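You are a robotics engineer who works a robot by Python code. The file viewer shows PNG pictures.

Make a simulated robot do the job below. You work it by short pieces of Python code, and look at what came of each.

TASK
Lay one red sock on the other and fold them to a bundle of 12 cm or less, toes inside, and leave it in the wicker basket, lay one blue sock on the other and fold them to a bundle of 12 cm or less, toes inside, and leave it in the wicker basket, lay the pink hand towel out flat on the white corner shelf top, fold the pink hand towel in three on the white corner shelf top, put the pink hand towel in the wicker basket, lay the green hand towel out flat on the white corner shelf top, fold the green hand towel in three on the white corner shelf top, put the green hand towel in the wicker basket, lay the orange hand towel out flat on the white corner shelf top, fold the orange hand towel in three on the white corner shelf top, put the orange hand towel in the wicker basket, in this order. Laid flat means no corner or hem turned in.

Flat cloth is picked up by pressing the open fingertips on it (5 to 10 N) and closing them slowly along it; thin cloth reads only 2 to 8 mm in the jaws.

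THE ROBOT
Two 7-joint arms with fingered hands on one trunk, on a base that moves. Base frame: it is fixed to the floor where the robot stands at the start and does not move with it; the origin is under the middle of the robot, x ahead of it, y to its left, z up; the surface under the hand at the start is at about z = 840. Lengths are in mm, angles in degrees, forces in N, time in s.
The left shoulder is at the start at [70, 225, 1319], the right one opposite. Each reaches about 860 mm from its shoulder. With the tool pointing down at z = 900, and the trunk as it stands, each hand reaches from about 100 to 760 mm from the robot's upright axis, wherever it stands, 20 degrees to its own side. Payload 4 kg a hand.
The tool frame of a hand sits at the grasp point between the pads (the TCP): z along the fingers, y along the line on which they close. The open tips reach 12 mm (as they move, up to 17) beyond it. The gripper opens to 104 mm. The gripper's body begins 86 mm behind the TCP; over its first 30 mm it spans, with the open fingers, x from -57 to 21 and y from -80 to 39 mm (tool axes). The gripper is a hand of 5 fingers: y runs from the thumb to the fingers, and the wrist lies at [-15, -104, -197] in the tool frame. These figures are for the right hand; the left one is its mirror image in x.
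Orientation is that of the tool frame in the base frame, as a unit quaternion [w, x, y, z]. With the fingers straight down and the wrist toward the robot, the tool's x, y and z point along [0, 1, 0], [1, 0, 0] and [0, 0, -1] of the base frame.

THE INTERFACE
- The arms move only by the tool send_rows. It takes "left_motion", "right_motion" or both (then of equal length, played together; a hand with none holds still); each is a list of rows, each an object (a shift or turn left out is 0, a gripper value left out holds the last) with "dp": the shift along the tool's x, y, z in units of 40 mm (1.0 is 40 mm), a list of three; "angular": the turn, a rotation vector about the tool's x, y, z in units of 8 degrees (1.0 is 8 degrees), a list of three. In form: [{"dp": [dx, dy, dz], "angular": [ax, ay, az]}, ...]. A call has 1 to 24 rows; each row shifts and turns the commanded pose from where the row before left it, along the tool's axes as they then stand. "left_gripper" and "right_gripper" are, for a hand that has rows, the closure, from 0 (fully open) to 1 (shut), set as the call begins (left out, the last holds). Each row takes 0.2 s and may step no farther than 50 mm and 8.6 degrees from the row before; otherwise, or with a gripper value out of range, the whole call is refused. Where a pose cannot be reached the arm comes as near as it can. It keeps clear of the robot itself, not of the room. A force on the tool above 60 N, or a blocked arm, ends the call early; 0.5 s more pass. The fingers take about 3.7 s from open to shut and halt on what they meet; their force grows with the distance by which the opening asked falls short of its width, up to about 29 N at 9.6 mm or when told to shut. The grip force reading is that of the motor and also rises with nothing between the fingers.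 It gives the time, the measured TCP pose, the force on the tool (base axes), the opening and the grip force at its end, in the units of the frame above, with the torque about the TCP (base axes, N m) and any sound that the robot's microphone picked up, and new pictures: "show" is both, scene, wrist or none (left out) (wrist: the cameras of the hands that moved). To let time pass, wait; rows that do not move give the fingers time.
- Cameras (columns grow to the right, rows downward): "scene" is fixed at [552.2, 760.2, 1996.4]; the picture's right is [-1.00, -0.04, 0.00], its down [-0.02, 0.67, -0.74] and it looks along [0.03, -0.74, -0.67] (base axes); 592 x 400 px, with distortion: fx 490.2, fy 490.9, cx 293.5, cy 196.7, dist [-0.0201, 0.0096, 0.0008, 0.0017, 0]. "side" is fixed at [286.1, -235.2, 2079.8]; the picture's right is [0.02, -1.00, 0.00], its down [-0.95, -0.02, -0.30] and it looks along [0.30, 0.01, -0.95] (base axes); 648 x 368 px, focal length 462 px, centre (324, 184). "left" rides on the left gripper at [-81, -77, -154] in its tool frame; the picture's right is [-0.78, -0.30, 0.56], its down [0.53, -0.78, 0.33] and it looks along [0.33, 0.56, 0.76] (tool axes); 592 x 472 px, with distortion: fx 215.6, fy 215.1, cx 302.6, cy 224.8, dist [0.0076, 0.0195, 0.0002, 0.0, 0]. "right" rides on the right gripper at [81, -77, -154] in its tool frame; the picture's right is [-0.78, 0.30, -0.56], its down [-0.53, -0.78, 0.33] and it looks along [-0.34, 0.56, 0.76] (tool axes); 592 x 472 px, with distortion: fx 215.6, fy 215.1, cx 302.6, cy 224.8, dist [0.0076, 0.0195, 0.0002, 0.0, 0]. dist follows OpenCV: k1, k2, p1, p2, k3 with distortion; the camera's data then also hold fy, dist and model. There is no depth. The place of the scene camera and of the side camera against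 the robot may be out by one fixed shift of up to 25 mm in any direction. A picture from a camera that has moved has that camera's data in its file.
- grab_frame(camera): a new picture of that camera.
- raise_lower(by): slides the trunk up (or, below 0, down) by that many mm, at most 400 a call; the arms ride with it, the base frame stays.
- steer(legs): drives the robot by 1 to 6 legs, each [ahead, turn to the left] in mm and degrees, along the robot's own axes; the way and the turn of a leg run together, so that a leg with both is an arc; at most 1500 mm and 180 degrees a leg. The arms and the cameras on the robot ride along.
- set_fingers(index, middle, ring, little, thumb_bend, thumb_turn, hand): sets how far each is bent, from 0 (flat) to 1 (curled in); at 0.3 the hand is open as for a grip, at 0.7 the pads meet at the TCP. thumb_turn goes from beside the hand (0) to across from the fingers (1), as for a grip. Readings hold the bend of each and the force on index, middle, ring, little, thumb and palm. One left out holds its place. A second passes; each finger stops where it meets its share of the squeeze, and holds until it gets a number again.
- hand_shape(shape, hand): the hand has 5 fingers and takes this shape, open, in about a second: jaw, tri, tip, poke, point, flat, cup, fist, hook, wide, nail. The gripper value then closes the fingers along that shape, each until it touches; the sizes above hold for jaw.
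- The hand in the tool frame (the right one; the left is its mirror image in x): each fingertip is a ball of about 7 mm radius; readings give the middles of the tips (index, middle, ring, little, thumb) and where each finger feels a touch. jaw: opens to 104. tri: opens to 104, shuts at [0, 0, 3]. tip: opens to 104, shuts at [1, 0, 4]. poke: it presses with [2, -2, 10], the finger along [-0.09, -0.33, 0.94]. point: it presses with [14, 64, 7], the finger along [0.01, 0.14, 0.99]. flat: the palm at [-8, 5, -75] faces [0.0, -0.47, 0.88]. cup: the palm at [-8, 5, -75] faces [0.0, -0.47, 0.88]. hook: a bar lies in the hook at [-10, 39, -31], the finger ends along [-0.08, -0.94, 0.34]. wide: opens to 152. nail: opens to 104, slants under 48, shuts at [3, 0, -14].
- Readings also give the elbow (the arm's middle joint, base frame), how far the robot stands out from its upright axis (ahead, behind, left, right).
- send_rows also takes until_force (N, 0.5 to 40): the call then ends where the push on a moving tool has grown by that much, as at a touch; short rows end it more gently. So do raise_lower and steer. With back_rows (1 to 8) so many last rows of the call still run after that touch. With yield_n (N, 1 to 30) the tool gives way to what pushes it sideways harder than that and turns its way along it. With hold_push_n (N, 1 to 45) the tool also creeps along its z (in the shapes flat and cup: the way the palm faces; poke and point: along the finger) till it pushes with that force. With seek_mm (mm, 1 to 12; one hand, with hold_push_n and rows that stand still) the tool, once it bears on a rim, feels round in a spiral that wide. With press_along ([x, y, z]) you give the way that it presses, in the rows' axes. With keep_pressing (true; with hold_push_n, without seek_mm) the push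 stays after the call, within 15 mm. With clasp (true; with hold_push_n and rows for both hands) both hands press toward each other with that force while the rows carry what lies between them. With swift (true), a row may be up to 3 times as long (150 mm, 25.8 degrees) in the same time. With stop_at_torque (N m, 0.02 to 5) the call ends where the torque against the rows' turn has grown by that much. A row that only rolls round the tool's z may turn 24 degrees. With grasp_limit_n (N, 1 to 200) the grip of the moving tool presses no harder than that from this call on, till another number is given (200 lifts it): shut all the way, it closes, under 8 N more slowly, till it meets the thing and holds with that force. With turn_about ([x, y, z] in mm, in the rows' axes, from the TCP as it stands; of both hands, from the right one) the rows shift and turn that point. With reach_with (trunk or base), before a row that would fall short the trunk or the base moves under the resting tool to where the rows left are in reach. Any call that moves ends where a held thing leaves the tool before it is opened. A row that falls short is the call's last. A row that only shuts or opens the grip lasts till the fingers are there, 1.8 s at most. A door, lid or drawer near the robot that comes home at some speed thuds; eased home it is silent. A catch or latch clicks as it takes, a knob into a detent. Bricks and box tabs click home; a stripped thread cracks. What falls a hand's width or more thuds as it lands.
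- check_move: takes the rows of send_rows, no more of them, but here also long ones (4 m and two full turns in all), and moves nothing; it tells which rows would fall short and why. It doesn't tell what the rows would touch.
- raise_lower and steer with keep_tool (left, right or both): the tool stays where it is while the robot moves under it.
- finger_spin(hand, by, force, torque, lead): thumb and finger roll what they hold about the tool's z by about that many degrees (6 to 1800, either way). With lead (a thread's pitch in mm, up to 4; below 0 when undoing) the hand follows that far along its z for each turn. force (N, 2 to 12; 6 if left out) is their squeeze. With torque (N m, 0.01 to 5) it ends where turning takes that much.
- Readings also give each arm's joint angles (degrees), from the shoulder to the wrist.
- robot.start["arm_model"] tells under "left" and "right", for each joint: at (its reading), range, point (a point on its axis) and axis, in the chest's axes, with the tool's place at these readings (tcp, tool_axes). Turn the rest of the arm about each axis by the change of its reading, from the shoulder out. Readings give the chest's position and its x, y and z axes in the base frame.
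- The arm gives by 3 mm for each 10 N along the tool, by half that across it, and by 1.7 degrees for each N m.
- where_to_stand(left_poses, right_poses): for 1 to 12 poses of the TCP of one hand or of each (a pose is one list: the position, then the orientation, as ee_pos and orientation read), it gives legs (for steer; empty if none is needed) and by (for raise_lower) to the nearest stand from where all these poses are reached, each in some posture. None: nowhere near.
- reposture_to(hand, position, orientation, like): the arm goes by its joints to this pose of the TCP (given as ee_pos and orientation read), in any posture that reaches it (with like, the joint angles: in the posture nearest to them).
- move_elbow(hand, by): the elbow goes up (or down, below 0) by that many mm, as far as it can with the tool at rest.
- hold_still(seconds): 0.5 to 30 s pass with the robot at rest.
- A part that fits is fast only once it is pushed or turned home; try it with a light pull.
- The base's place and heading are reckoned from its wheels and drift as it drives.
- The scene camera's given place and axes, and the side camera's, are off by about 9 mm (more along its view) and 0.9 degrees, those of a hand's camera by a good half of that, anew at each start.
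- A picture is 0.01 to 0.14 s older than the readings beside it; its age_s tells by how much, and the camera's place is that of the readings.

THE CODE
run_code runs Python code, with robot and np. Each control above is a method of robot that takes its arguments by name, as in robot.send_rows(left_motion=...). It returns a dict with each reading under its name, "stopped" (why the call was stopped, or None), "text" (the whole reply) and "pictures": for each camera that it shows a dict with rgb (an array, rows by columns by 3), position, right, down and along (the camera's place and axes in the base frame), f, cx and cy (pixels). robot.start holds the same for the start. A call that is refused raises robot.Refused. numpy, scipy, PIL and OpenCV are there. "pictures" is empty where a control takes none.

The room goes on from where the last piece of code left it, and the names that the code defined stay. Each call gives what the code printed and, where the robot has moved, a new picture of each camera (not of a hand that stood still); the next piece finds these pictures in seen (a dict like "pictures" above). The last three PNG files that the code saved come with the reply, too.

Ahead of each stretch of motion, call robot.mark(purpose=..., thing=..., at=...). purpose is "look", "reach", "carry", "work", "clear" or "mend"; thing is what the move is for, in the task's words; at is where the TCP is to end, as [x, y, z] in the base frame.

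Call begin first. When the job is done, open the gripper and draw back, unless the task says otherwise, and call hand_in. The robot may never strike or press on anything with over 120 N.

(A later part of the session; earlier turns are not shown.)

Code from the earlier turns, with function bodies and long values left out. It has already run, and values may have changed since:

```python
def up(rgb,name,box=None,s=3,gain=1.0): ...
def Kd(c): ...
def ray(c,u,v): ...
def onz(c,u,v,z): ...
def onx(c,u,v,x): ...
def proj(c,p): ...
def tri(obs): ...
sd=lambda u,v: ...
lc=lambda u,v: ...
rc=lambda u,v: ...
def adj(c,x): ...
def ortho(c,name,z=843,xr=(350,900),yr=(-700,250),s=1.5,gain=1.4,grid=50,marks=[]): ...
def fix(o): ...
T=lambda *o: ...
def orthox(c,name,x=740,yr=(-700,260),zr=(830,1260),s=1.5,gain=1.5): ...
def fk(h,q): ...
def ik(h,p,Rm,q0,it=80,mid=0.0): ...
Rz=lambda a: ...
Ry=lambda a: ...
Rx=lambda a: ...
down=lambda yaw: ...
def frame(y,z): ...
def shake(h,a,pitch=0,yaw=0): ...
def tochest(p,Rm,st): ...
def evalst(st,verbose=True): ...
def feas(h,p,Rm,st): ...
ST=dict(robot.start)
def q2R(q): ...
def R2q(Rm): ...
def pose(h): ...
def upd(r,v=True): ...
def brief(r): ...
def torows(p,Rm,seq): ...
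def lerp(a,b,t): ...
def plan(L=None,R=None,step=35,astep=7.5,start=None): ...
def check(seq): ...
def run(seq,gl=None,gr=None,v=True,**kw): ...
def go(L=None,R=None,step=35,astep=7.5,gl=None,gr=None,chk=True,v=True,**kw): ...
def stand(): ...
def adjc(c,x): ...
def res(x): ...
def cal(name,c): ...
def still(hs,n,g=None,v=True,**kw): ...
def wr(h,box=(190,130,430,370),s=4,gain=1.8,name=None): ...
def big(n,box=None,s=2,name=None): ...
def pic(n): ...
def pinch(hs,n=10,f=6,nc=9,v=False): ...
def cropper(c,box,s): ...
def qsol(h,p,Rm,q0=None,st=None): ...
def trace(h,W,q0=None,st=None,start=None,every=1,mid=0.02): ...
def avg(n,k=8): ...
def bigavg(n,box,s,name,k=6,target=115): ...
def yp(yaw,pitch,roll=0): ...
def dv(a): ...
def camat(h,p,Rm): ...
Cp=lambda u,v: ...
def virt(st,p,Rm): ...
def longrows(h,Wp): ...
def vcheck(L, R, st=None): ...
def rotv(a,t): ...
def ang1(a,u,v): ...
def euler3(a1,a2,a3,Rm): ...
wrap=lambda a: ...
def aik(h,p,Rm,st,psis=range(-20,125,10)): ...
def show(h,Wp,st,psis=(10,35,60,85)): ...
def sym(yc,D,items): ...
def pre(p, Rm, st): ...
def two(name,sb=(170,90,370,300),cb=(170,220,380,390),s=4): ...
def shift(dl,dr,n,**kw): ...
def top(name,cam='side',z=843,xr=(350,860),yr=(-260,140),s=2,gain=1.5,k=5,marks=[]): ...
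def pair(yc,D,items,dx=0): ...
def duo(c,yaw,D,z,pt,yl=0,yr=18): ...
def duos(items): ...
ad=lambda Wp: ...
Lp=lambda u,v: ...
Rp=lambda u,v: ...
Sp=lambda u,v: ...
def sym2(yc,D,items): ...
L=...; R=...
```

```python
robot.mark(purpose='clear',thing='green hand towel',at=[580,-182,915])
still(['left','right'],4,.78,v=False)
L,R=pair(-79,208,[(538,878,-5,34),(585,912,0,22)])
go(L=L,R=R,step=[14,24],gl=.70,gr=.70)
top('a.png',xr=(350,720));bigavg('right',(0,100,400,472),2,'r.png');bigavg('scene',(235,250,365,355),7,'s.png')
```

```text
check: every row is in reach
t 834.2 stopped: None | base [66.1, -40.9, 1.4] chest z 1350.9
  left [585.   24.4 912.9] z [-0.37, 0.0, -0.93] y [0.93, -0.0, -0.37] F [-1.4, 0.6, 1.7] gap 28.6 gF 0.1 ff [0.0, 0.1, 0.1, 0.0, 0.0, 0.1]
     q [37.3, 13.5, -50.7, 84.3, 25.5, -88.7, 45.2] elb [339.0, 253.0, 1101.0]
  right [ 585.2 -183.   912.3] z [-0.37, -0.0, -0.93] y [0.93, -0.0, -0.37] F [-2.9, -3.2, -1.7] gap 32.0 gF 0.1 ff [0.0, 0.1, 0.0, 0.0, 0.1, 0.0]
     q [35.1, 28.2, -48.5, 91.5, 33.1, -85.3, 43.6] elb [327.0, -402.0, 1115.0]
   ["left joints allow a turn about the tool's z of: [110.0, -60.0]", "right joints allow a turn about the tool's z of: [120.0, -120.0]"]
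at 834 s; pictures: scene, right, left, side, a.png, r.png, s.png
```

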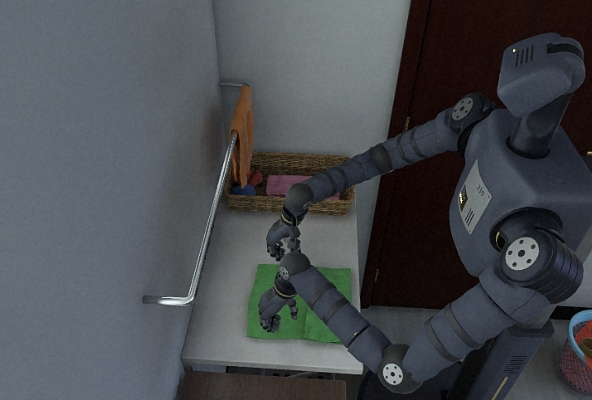

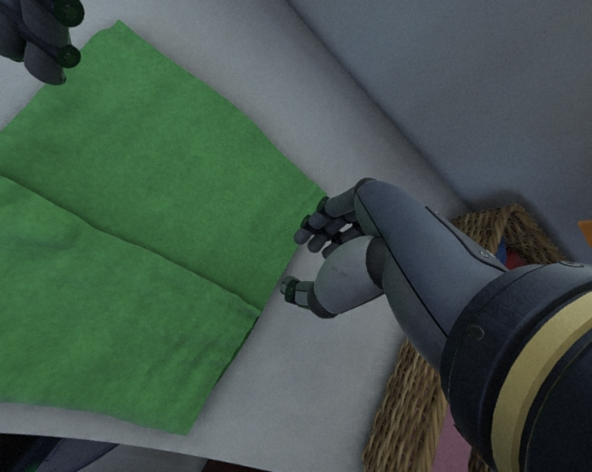

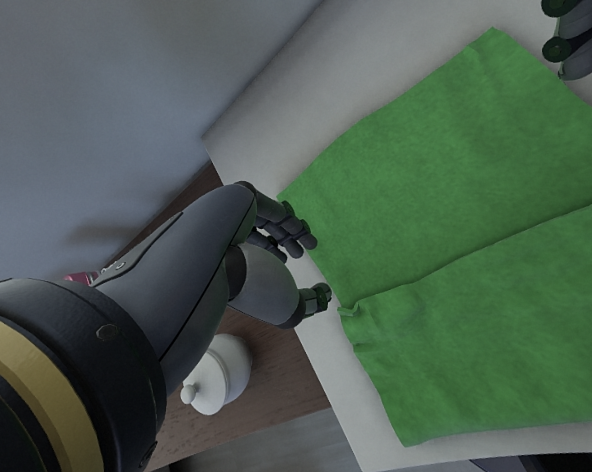

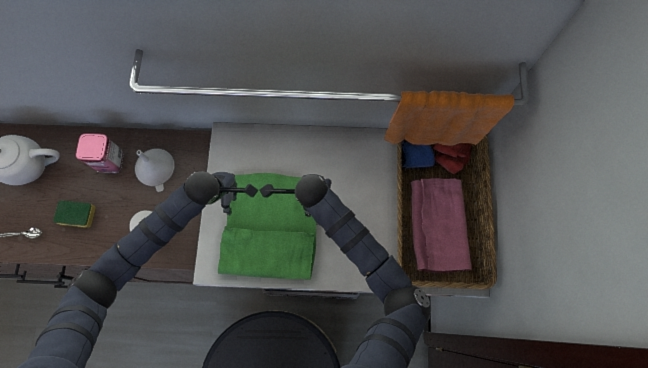

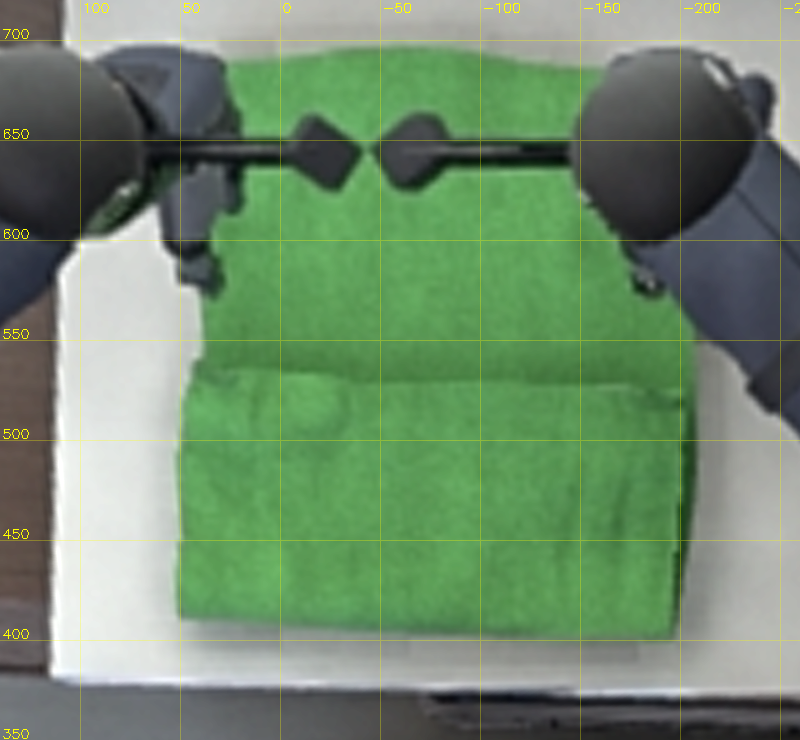

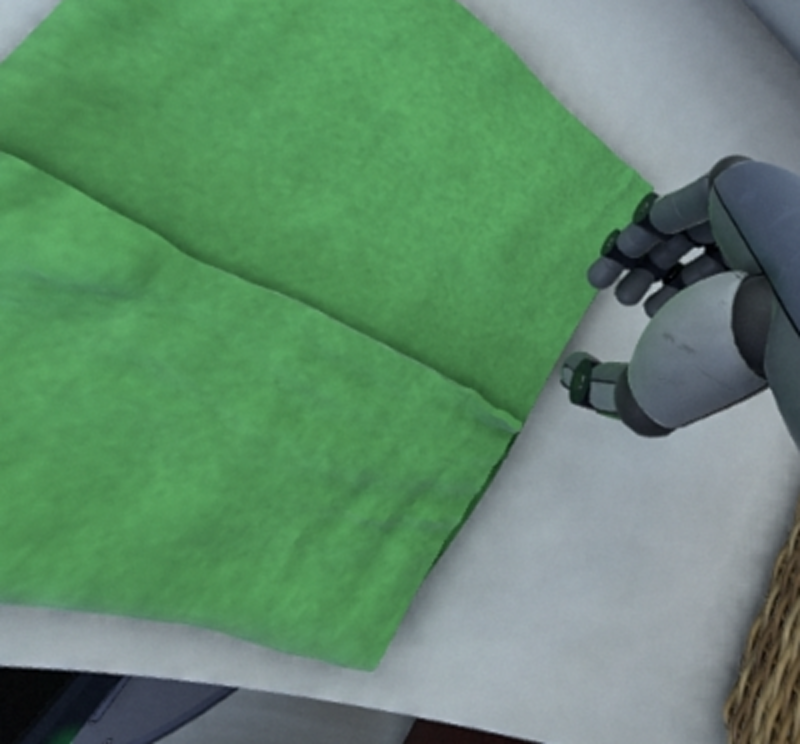

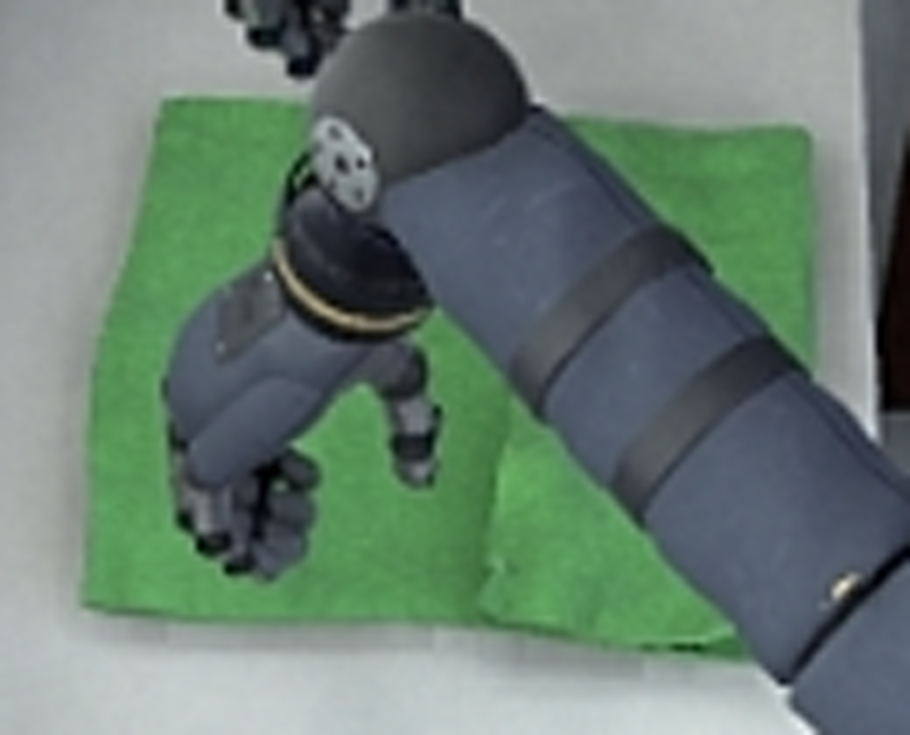

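```python
cl=pic('left');cr=pic('right')
print('FL',tri([(cl,277,196),(cr,119,20)]),onz(cr,119,20,843))
print('FR',tri([(cl,493,27),(cr,327,194)]),onz(cl,493,27,843))
top('l.png',cam='left',xr=(380,740),yr=(-240,100),z=844,gain=1.8);top('r.png',cam='right',xr=(380,740),yr=(-240,100),z=844,gain=1.8)
bigavg('left',(310,270,430,390),7,'c.png')
```

```text
FL (array([691. ,  50.5, 833.4]), [0.3, 0.3]) [686.7  44.5 843. ]
FR (array([ 688.6, -211.3,  828.2]), [0.0, 0.0]) [ 681.9 -201.9  843. ]
at 834 s; pictures: l.png, r.png, c.png
```

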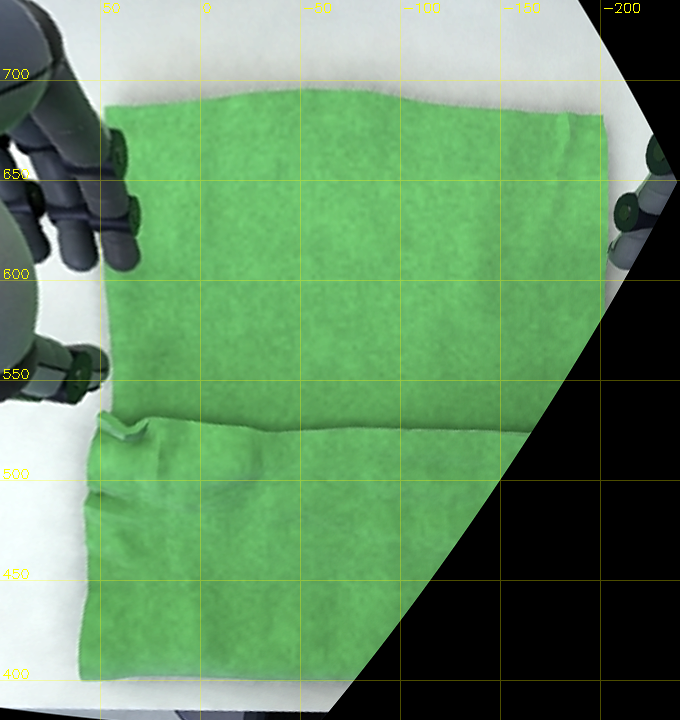

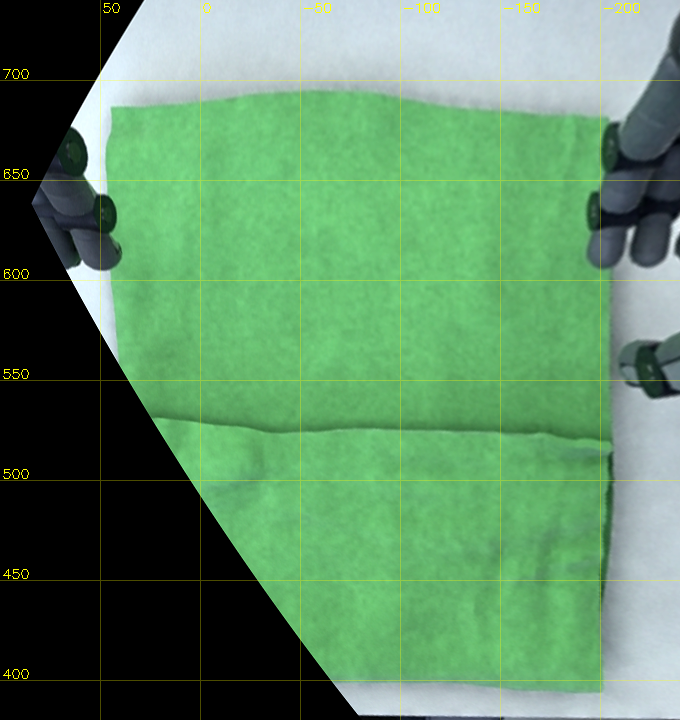

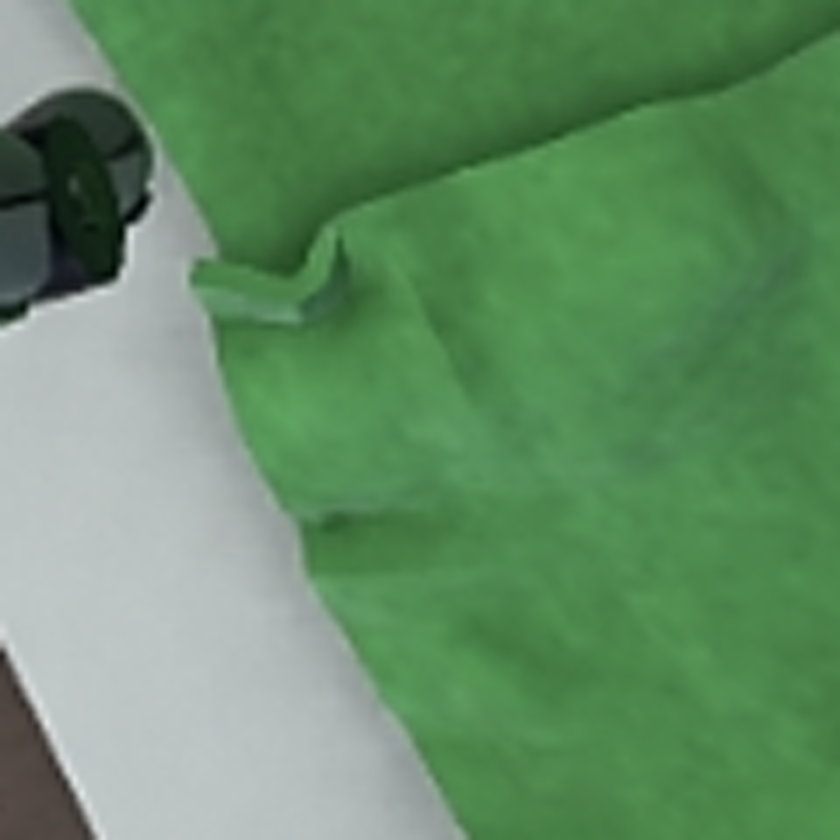

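```python
robot.mark(purpose='reach',thing='green hand towel',at=[670,-182,852])
L,R=pair(-78.5,207,[(650,895,6,6),(673,872,8,0),(673,859,8,0)],dx=-2.5)
print(vcheck(L,R))
go(L=L,R=R,step=[30,18,13],gl=.66,gr=.66,v=False)
pinch(['left','right'],n=5,f=7,nc=9,v=True)
robot.mark(purpose='work',thing='green hand towel',at=[650,-182,900])
L,R=pair(-78.5,207,[(667,870,8,0),(651,900,8,-10)],dx=-2.5)
go(L=L,R=R,step=[10,18])
wr('left');wr('right');bigavg('scene',(225,240,365,355),6,'s.png')
```

```text
every row is in reach
left fingertips at the last pose, as now bent (base frame): [[696.0, 16.0, 853.0], [699.0, 33.0, 854.0], [702.0, 50.0, 858.0], [706.0, 65.0, 870.0], [651.0, 29.0, 855.0]]
right fingertips at the last pose, as now bent (base frame): [[692.0, -173.0, 854.0], [694.0, -190.0, 855.0], [697.0, -206.0, 858.0], [701.0, -220.0, 870.0], [647.0, -185.0, 856.0]]
check: every row is in reach
pressed [([675.3, 24.7, 853.6], [0.1, 2.2, 7.4]), ([670.0, -181.9, 853.4], [-1.8, -4.5, 7.2])]
t 840.6 stopped: None | base [66.1, -40.9, 1.4] chest z 1350.9
  left [674.6  23.6 854.6] z [-0.0, -0.01, -1.0] y [0.99, -0.14, -0.0] F [-0.3, 0.5, 6.9] gap 0.0 gF 28.7 ff [0.0, 0.0, 0.0, 0.0, 0.0, 0.0]
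     q [35.9, 12.0, -53.5, 68.9, 12.2, -54.8, 40.7] elb [333.0, 244.0, 1094.0]
  right [ 669.3 -181.2  852.5] z [-0.0, 0.01, -1.0] y [0.99, 0.14, 0.0] F [-4.9, -3.3, 7.3] gap 0.0 gF 28.9 ff [0.0, 0.0, 0.1, 0.1, 0.0, 0.1]
     q [32.0, 25.2, -50.2, 77.0, 18.5, -52.2, 37.7] elb [317.0, -386.0, 1099.0]
   ["left joints allow a turn about the tool's z of: [80.0, -70.0]", "right joints allow a turn about the tool's z of: [100.0, -90.0]"]
shut [([-5.8, 1.1, 3.6], [11.0, -1.5, 3.3], [-0.5, -12.8, 1.3]), ([5.6, 0.9, 4.8], [-11.0, -0.7, 4.3], [0.3, -13.2, 1.9])]
check: every row is in reach
t 841.9 stopped: None | base [66.1, -40.9, 1.4] chest z 1350.9
  left [653.3  26.5 896.3] z [0.17, -0.01, -0.98] y [0.98, -0.13, 0.17] F [0.1, -2.8, -2.7] gap 0.0 gF 29.4 ff [0.1, 0.0, 0.0, 0.1, 0.0, 0.0]
     q [29.3, 17.7, -52.7, 86.6, 0.1, -57.1, 48.1] elb [298.0, 276.0, 1078.0]
  right [ 648.3 -182.4  896.4] z [0.17, 0.02, -0.99] y [0.98, 0.14, 0.17] F [-1.5, 0.3, 0.4] gap 0.0 gF 29.5 ff [0.1, 0.0, 0.0, 0.0, 0.1, 0.0]
     q [24.5, 30.7, -47.2, 93.6, 6.6, -52.7, 45.7] elb [279.0, -416.0, 1092.0]
   ["left joints allow a turn about the tool's z of: [140.0, -70.0]", "right joints allow a turn about the tool's z of: [170.0, -190.0]"]
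at 842 s; pictures: scene, right, left, side, left.png, right.png, s.png
```

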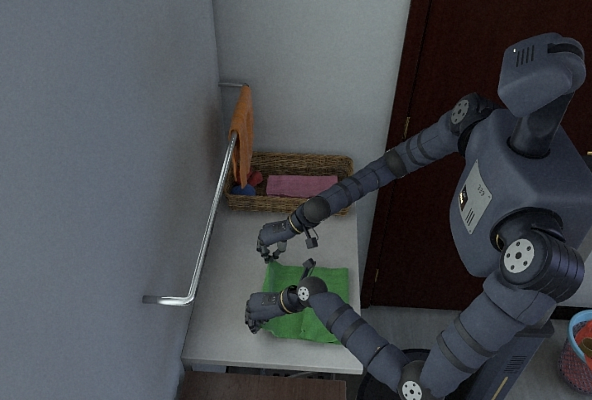

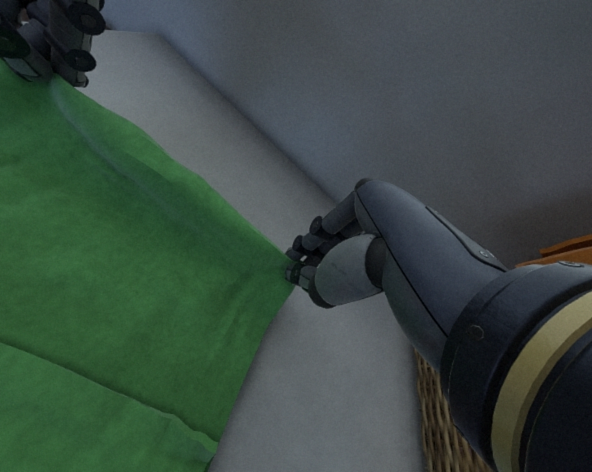

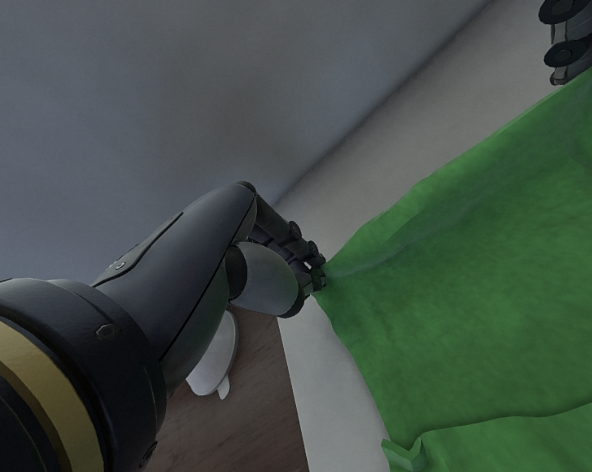

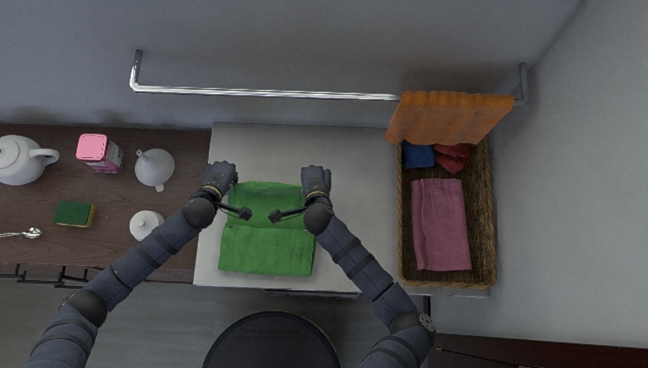

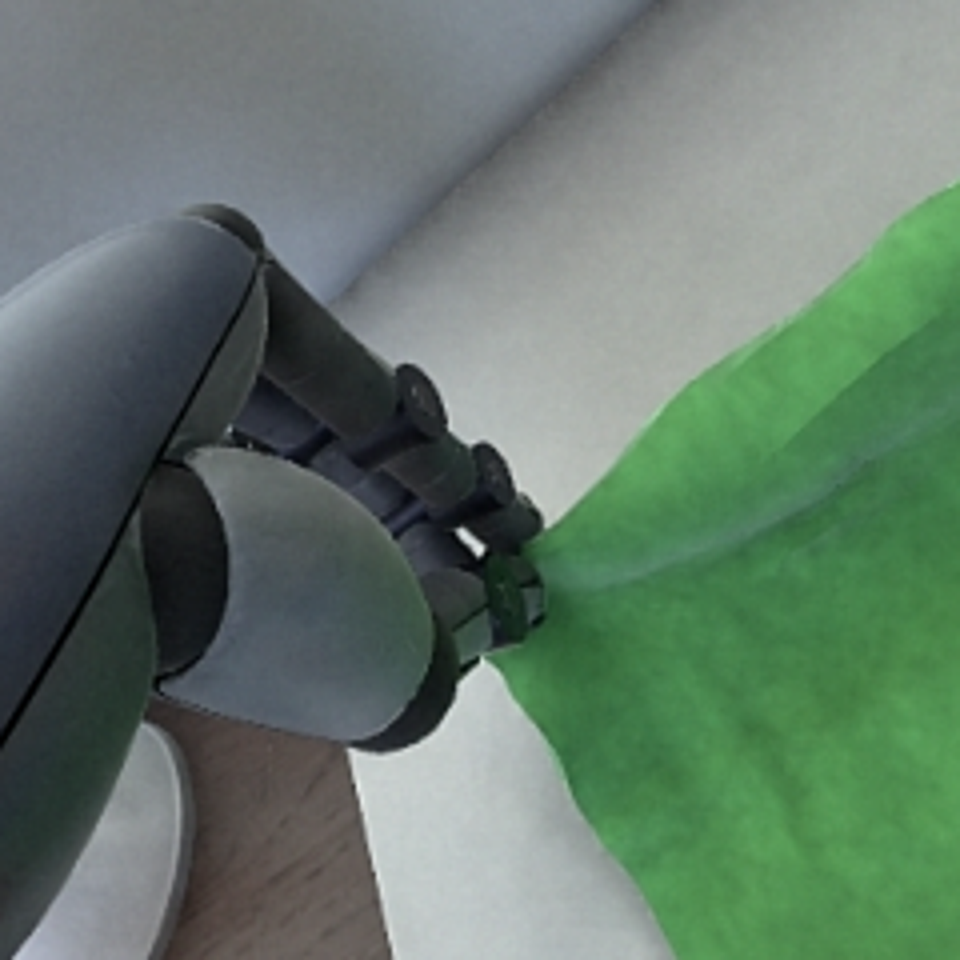

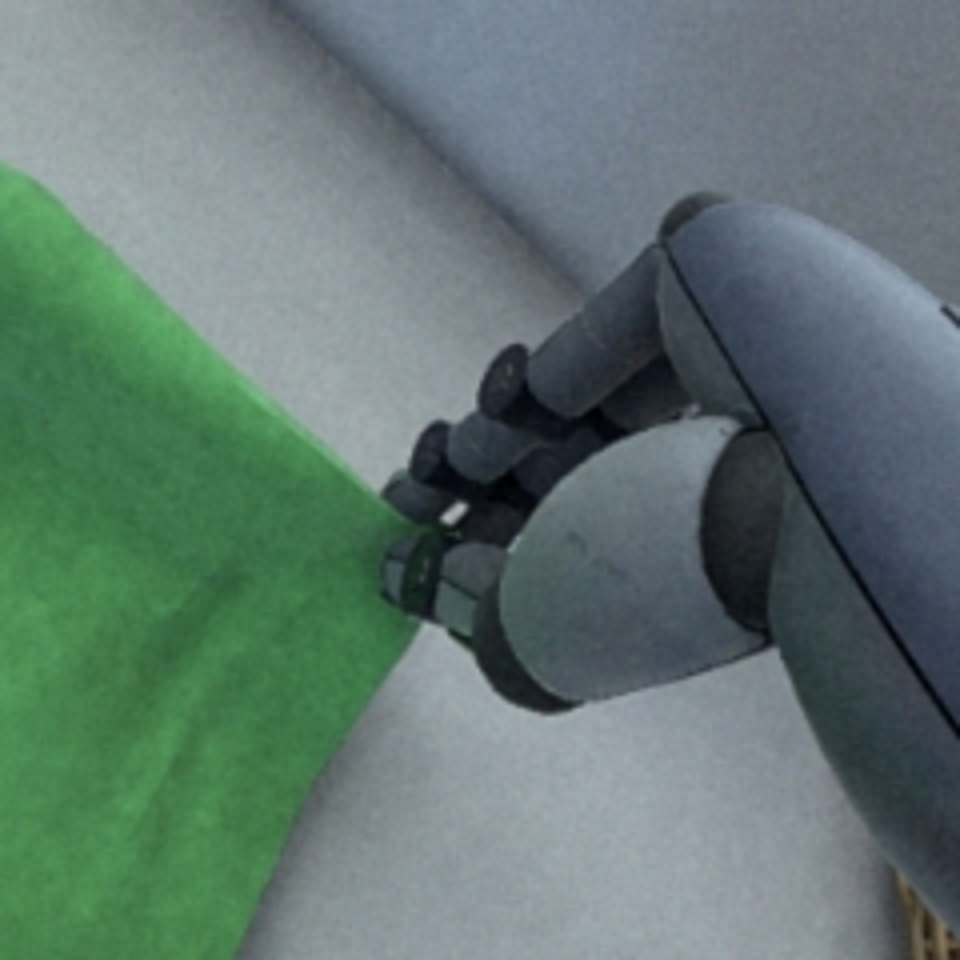

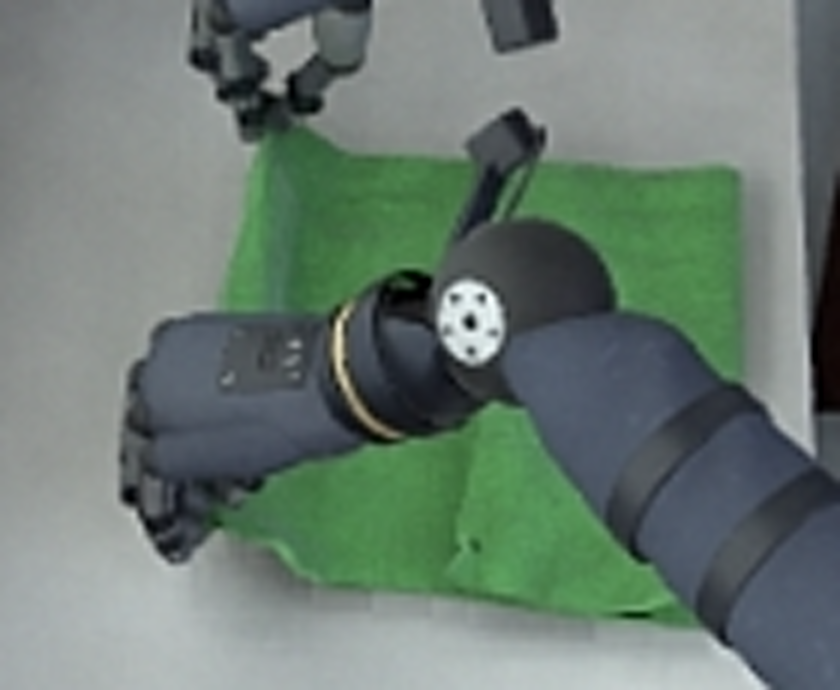

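```python
robot.mark(purpose='work',thing='green hand towel',at=[447,-178,884])
L=[];R=[]
for yc,dx,it in [(-78,-2.5,(612,932,9,-20)),(-77,-3,(556,950,9,-29)),(-76,-3.5,(502,934,10,-36)),(-75,-4,(465,901,10,-41)),(-74,-4,(450,885,10,-42))]:
    l,r=pair(yc,207,[it],dx);L+=l;R+=r
print(vcheck(L,R))
go(L=L,R=R,step=[26,30,29,25,11])
top('a.png',xr=(350,720));bigavg('scene',(255,240,375,355),7,'s.png');bigavg('left',(200,100,592,472),2,'l.png')
```

```text
every row is in reach
left fingertips at the last pose, as now bent (base frame): [[458.0, 24.0, 882.0], [459.0, 41.0, 880.0], [459.0, 58.0, 883.0], [456.0, 74.0, 894.0], [448.0, 30.0, 875.0]]
right fingertips at the last pose, as now bent (base frame): [[450.0, -171.0, 883.0], [452.0, -189.0, 882.0], [452.0, -205.0, 885.0], [448.0, -221.0, 895.0], [439.0, -179.0, 875.0]]
check: every row is in reach
t 845.1 stopped: None | base [66.0, -40.9, 1.4] chest z 1350.3
  left [455.   30.3 884.2] z [0.66, -0.12, -0.74] y [0.73, -0.13, 0.67] F [1.7, -2.6, -1.2] gap 0.0 gF 29.0 ff [0.0, 0.0, 0.0, 0.0, 0.0, 0.1]
     q [-11.3, 28.0, -54.1, 105.4, -81.7, -44.4, 98.9] elb [84.0, 327.0, 1055.0]
  right [ 446.3 -178.3  884.9] z [0.65, 0.12, -0.75] y [0.74, 0.13, 0.67] F [0.6, -0.9, -1.7] gap 0.0 gF 29.1 ff [0.1, 0.0, 0.1, 0.0, 0.1, 0.0]
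     q [-27.3, 29.4, -32.9, 109.5, -93.1, -31.0, 109.0] elb [26.0, -418.0, 1082.0]
   ["left joints allow a turn about the tool's z of: [300.0, -80.0]", "right joints allow a turn about the tool's z of: [80.0, -40.0]"]
at 845 s; pictures: scene, right, left, side, a.png, s.png, l.png
```

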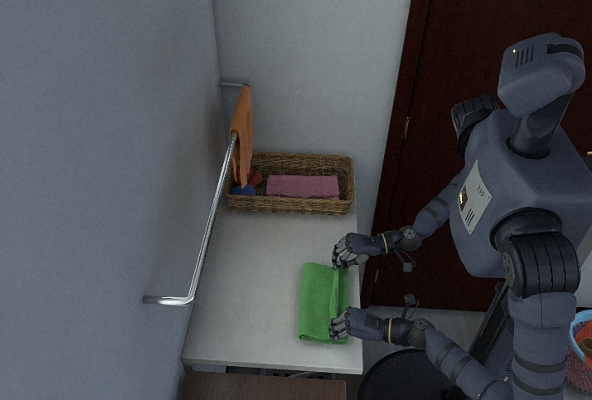

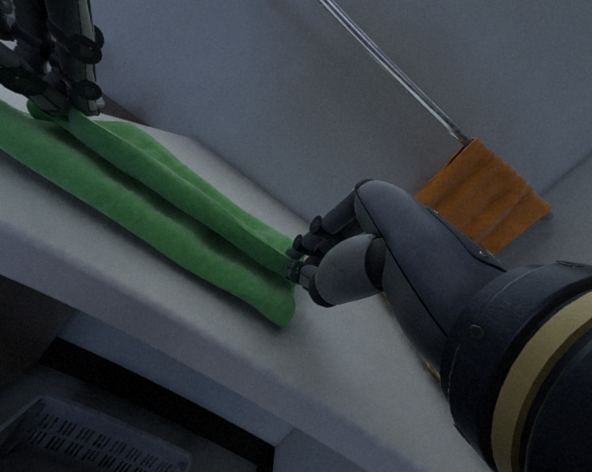

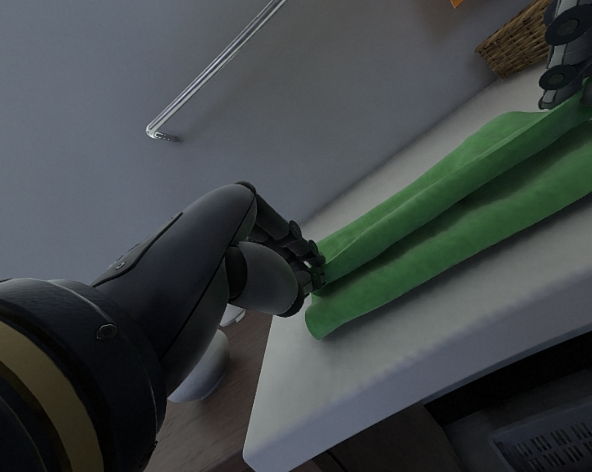

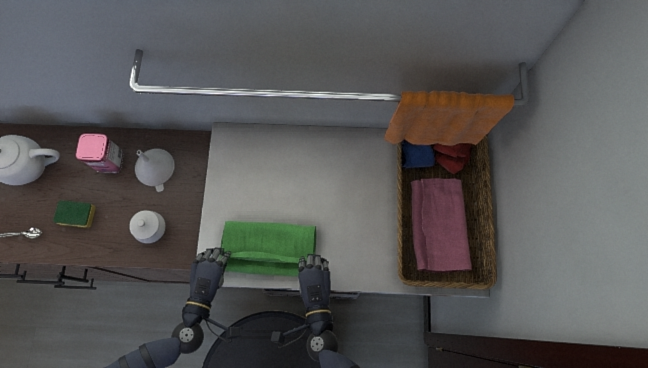

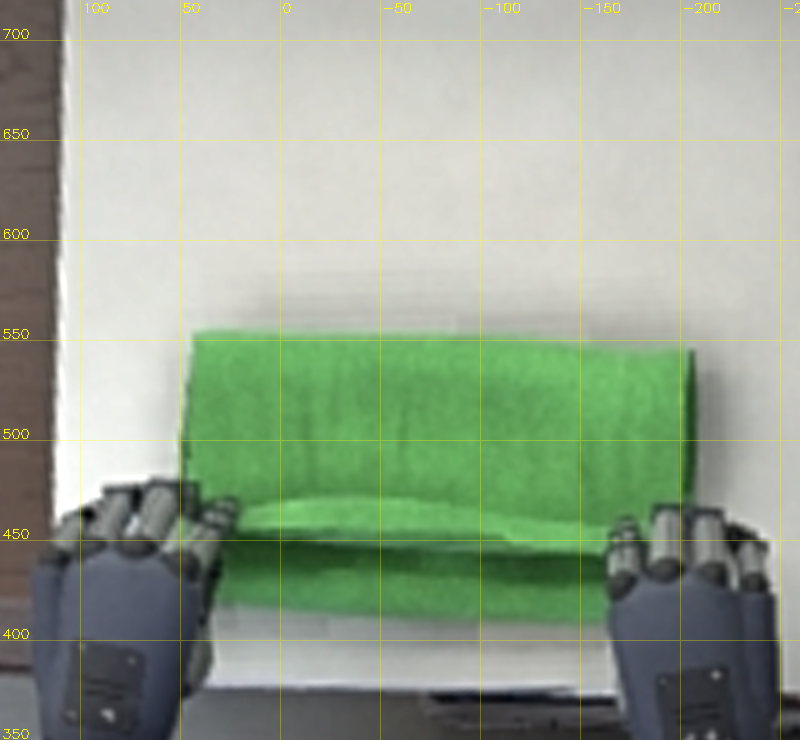

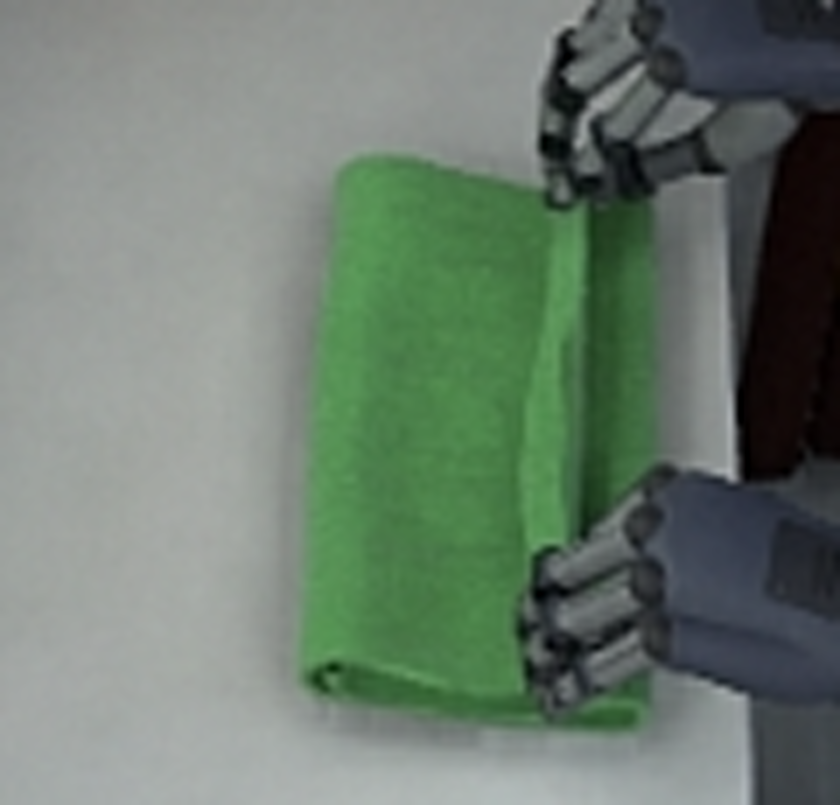

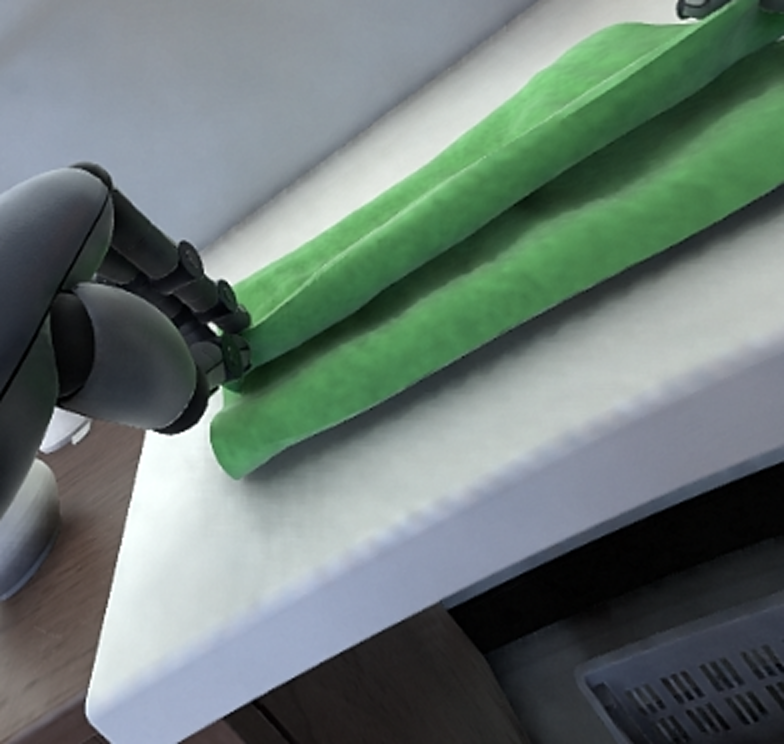

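```python
robot.mark(purpose='clear',thing='green hand towel',at=[400,-178,915])
still(['left','right'],4,.78,v=False)
L,R=pair(-74,207,[(422,892,10,-40),(398,915,10,-30)],-4)
print(vcheck(L,R))
go(L=L,R=R,step=[12,17],gl=.55,gr=.55,v=False)
upd(robot.hold_still(seconds=0.8))
top('a.png',xr=(350,720),z=860);bigavg('scene',(255,240,375,355),7,'s.png');bigavg('left',(200,100,592,472),2,'l.png')
```

```text
every row is in reach
left fingertips at the last pose, as now bent (base frame): [[418.0, 20.0, 920.0], [420.0, 37.0, 921.0], [422.0, 53.0, 924.0], [421.0, 69.0, 935.0], [386.0, 32.0, 902.0]]
right fingertips at the last pose, as now bent (base frame): [[411.0, -168.0, 921.0], [414.0, -185.0, 921.0], [415.0, -201.0, 925.0], [414.0, -218.0, 936.0], [379.0, -180.0, 902.0]]
check: every row is in reach
t 849.0 stopped: None | base [66.1, -40.9, 1.4] chest z 1350.2
  left [401.8  29.8 914.6] z [0.49, -0.09, -0.87] y [0.85, -0.15, 0.5] F [0.3, -0.5, -0.2] gap 46.6 gF 0.1 ff [0.0, 0.0, 0.1, 0.0, 0.1, 0.1]
     q [-16.9, 30.7, -54.3, 121.9, -59.5, -51.3, 74.1] elb [56.0, 340.0, 1067.0]
  right [ 394.5 -177.2  914.8] z [0.5, 0.09, -0.86] y [0.85, 0.15, 0.51] F [-0.7, -0.8, -1.6] gap 45.2 gF 0.1 ff [0.0, 0.1, 0.1, 0.0, 0.1, 0.0]
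     q [-35.7, 32.6, -31.5, 125.8, -61.7, -34.7, 75.8] elb [-6.0, -435.0, 1110.0]
at 849 s; pictures: scene, right, left, side, a.png, s.png, l.png
```

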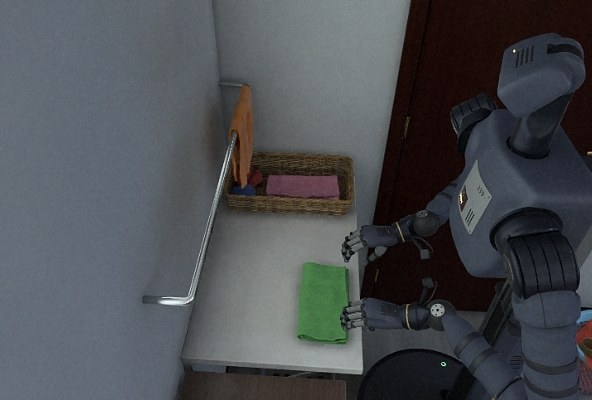

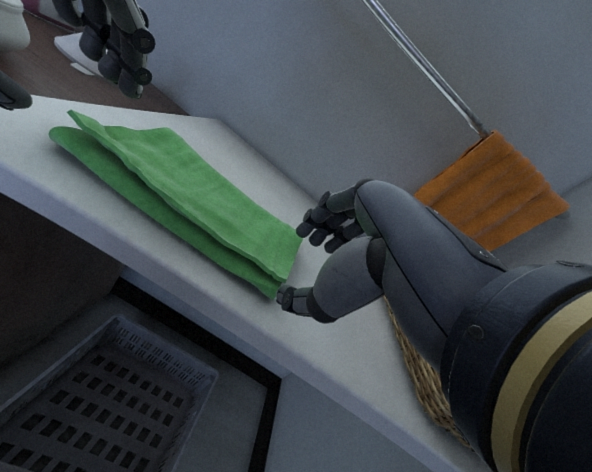

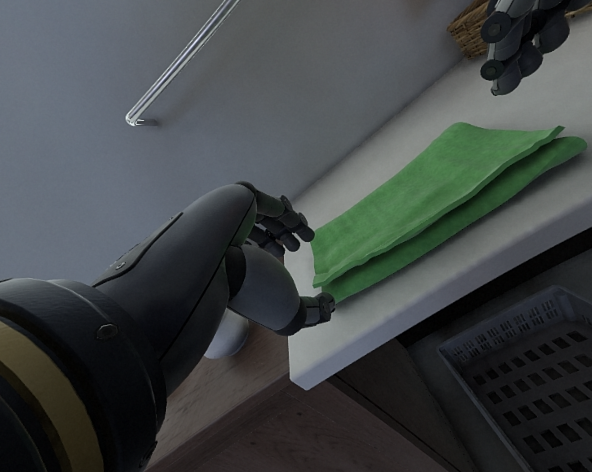

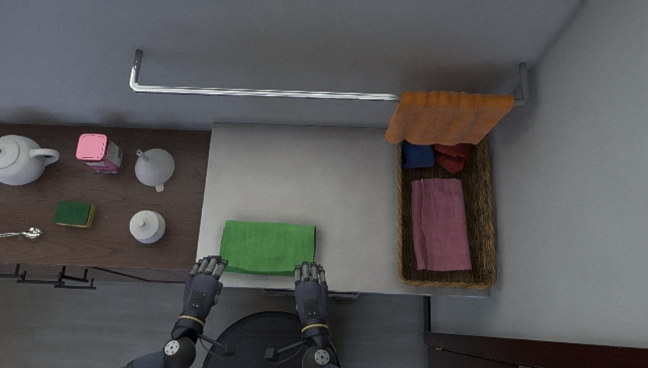

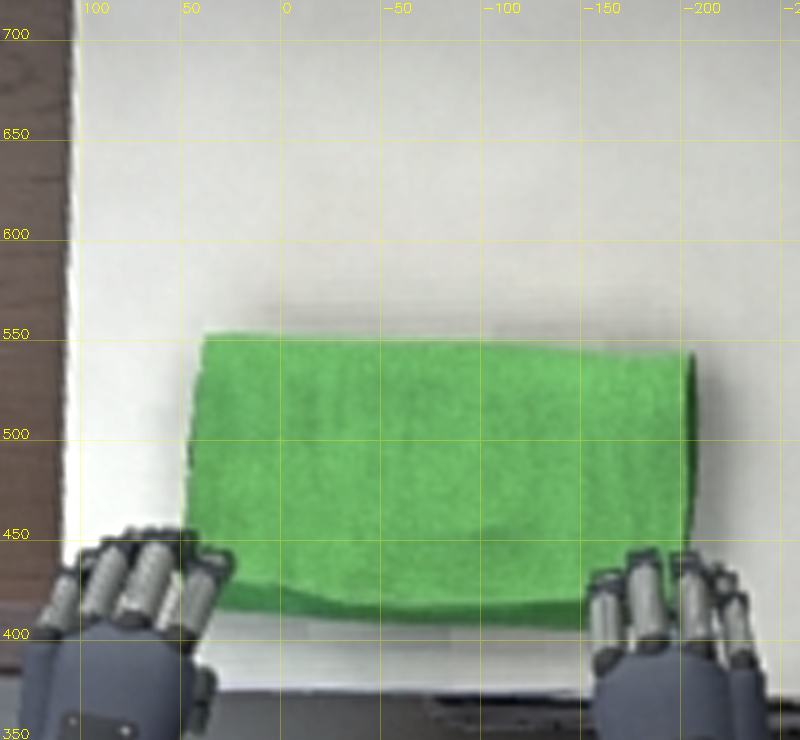

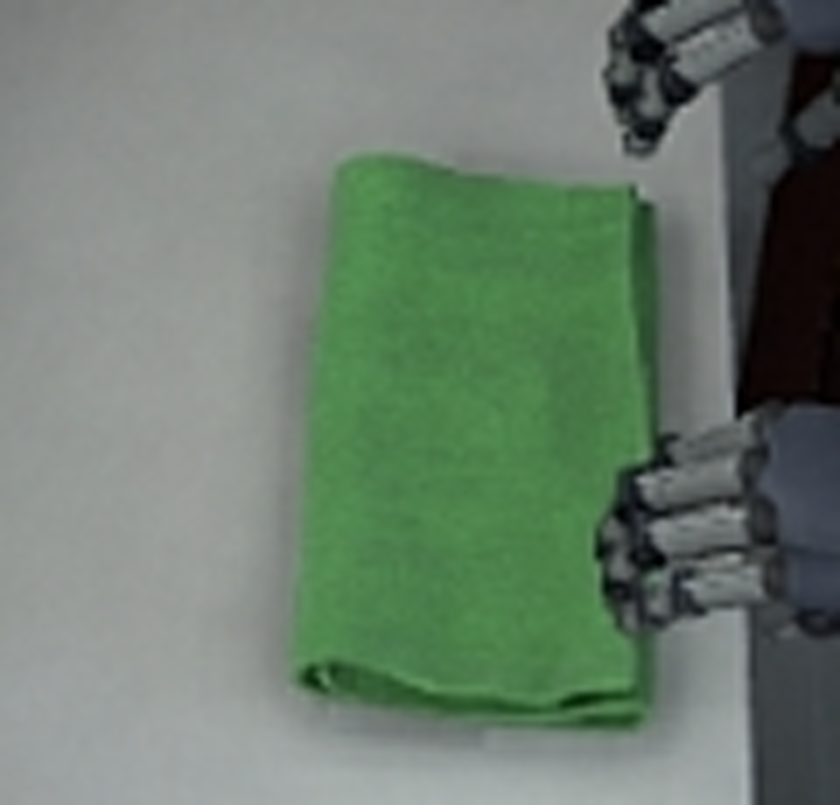

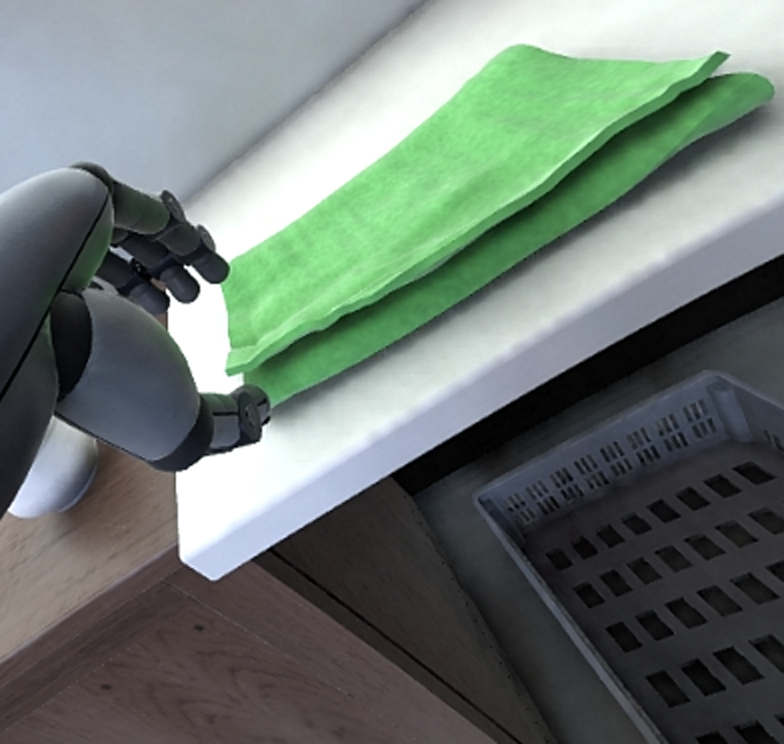

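```python
robot.mark(purpose='reach',thing='green hand towel',at=[426,-173,858])
L=[((424,27,900),yp(-3,-18)),((436,26,880),yp(0,-12)),((436,26,868),yp(0,-12))]
R=[((416,-174,900),yp(14,-18)),((426,-173,880),yp(16,-12)),((426,-173,868),yp(16,-12))]
print(vcheck(L,R))
go(L=L,R=R,step=[20,14,12],gl=.43,gr=.43)
for h in ('left','right'):
    p,Rm=pose(h);print(h,[np.round(p+Rm@np.array(t)).tolist() for t in ST[h+'_fingertips']])
wr('left');wr('right');bigavg('scene',(275,230,395,355),7,'s.png')
```

```text
every row is in reach
left fingertips at the last pose, as now bent (base frame): [[467.0, 19.0, 870.0], [466.0, 36.0, 871.0], [466.0, 52.0, 874.0], [465.0, 67.0, 887.0], [405.0, 25.0, 858.0]]
right fingertips at the last pose, as now bent (base frame): [[453.0, -159.0, 870.0], [458.0, -176.0, 870.0], [462.0, -192.0, 874.0], [466.0, -206.0, 886.0], [397.0, -181.0, 859.0]]
check: every row is in reach
t 850.5 stopped: None | base [66.1, -40.9, 1.4] chest z 1350.2
  left [435.8  26.1 867.4] z [0.21, 0.0, -0.98] y [0.98, 0.0, 0.21] F [-0.6, -0.5, -0.2] gap 57.6 gF 0.1 ff [0.0, 0.1, 0.0, 0.1, 0.0, 0.1]
     q [-8.5, 19.4, -49.5, 114.7, -34.8, -65.2, 59.2] elb [97.0, 282.0, 1036.0]
  right [ 424.7 -173.2  868.2] z [0.2, 0.06, -0.98] y [0.94, 0.27, 0.2] F [-0.6, -3.4, 1.0] gap 58.0 gF 0.0 ff [0.0, 0.0, 0.1, 0.1, 0.0, 0.0]
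     q [-14.3, 39.3, -40.9, 121.9, -18.8, -47.3, 51.9] elb [96.0, -463.0, 1091.0]
   ["left joints allow a turn about the tool's z of: [310.0, -50.0]", "right joints allow a turn about the tool's z of: [80.0, -80.0]"]
left [[472.0, 20.0, 871.0], [472.0, 37.0, 872.0], [472.0, 53.0, 875.0], [472.0, 69.0, 887.0], [400.0, 25.0, 857.0]]
right [[459.0, -158.0, 872.0], [462.0, -174.0, 872.0], [467.0, -191.0, 876.0], [471.0, -204.0, 888.0], [391.0, -182.0, 857.0]]
at 851 s; pictures: scene, right, left, side, left.png, right.png, s.png
```

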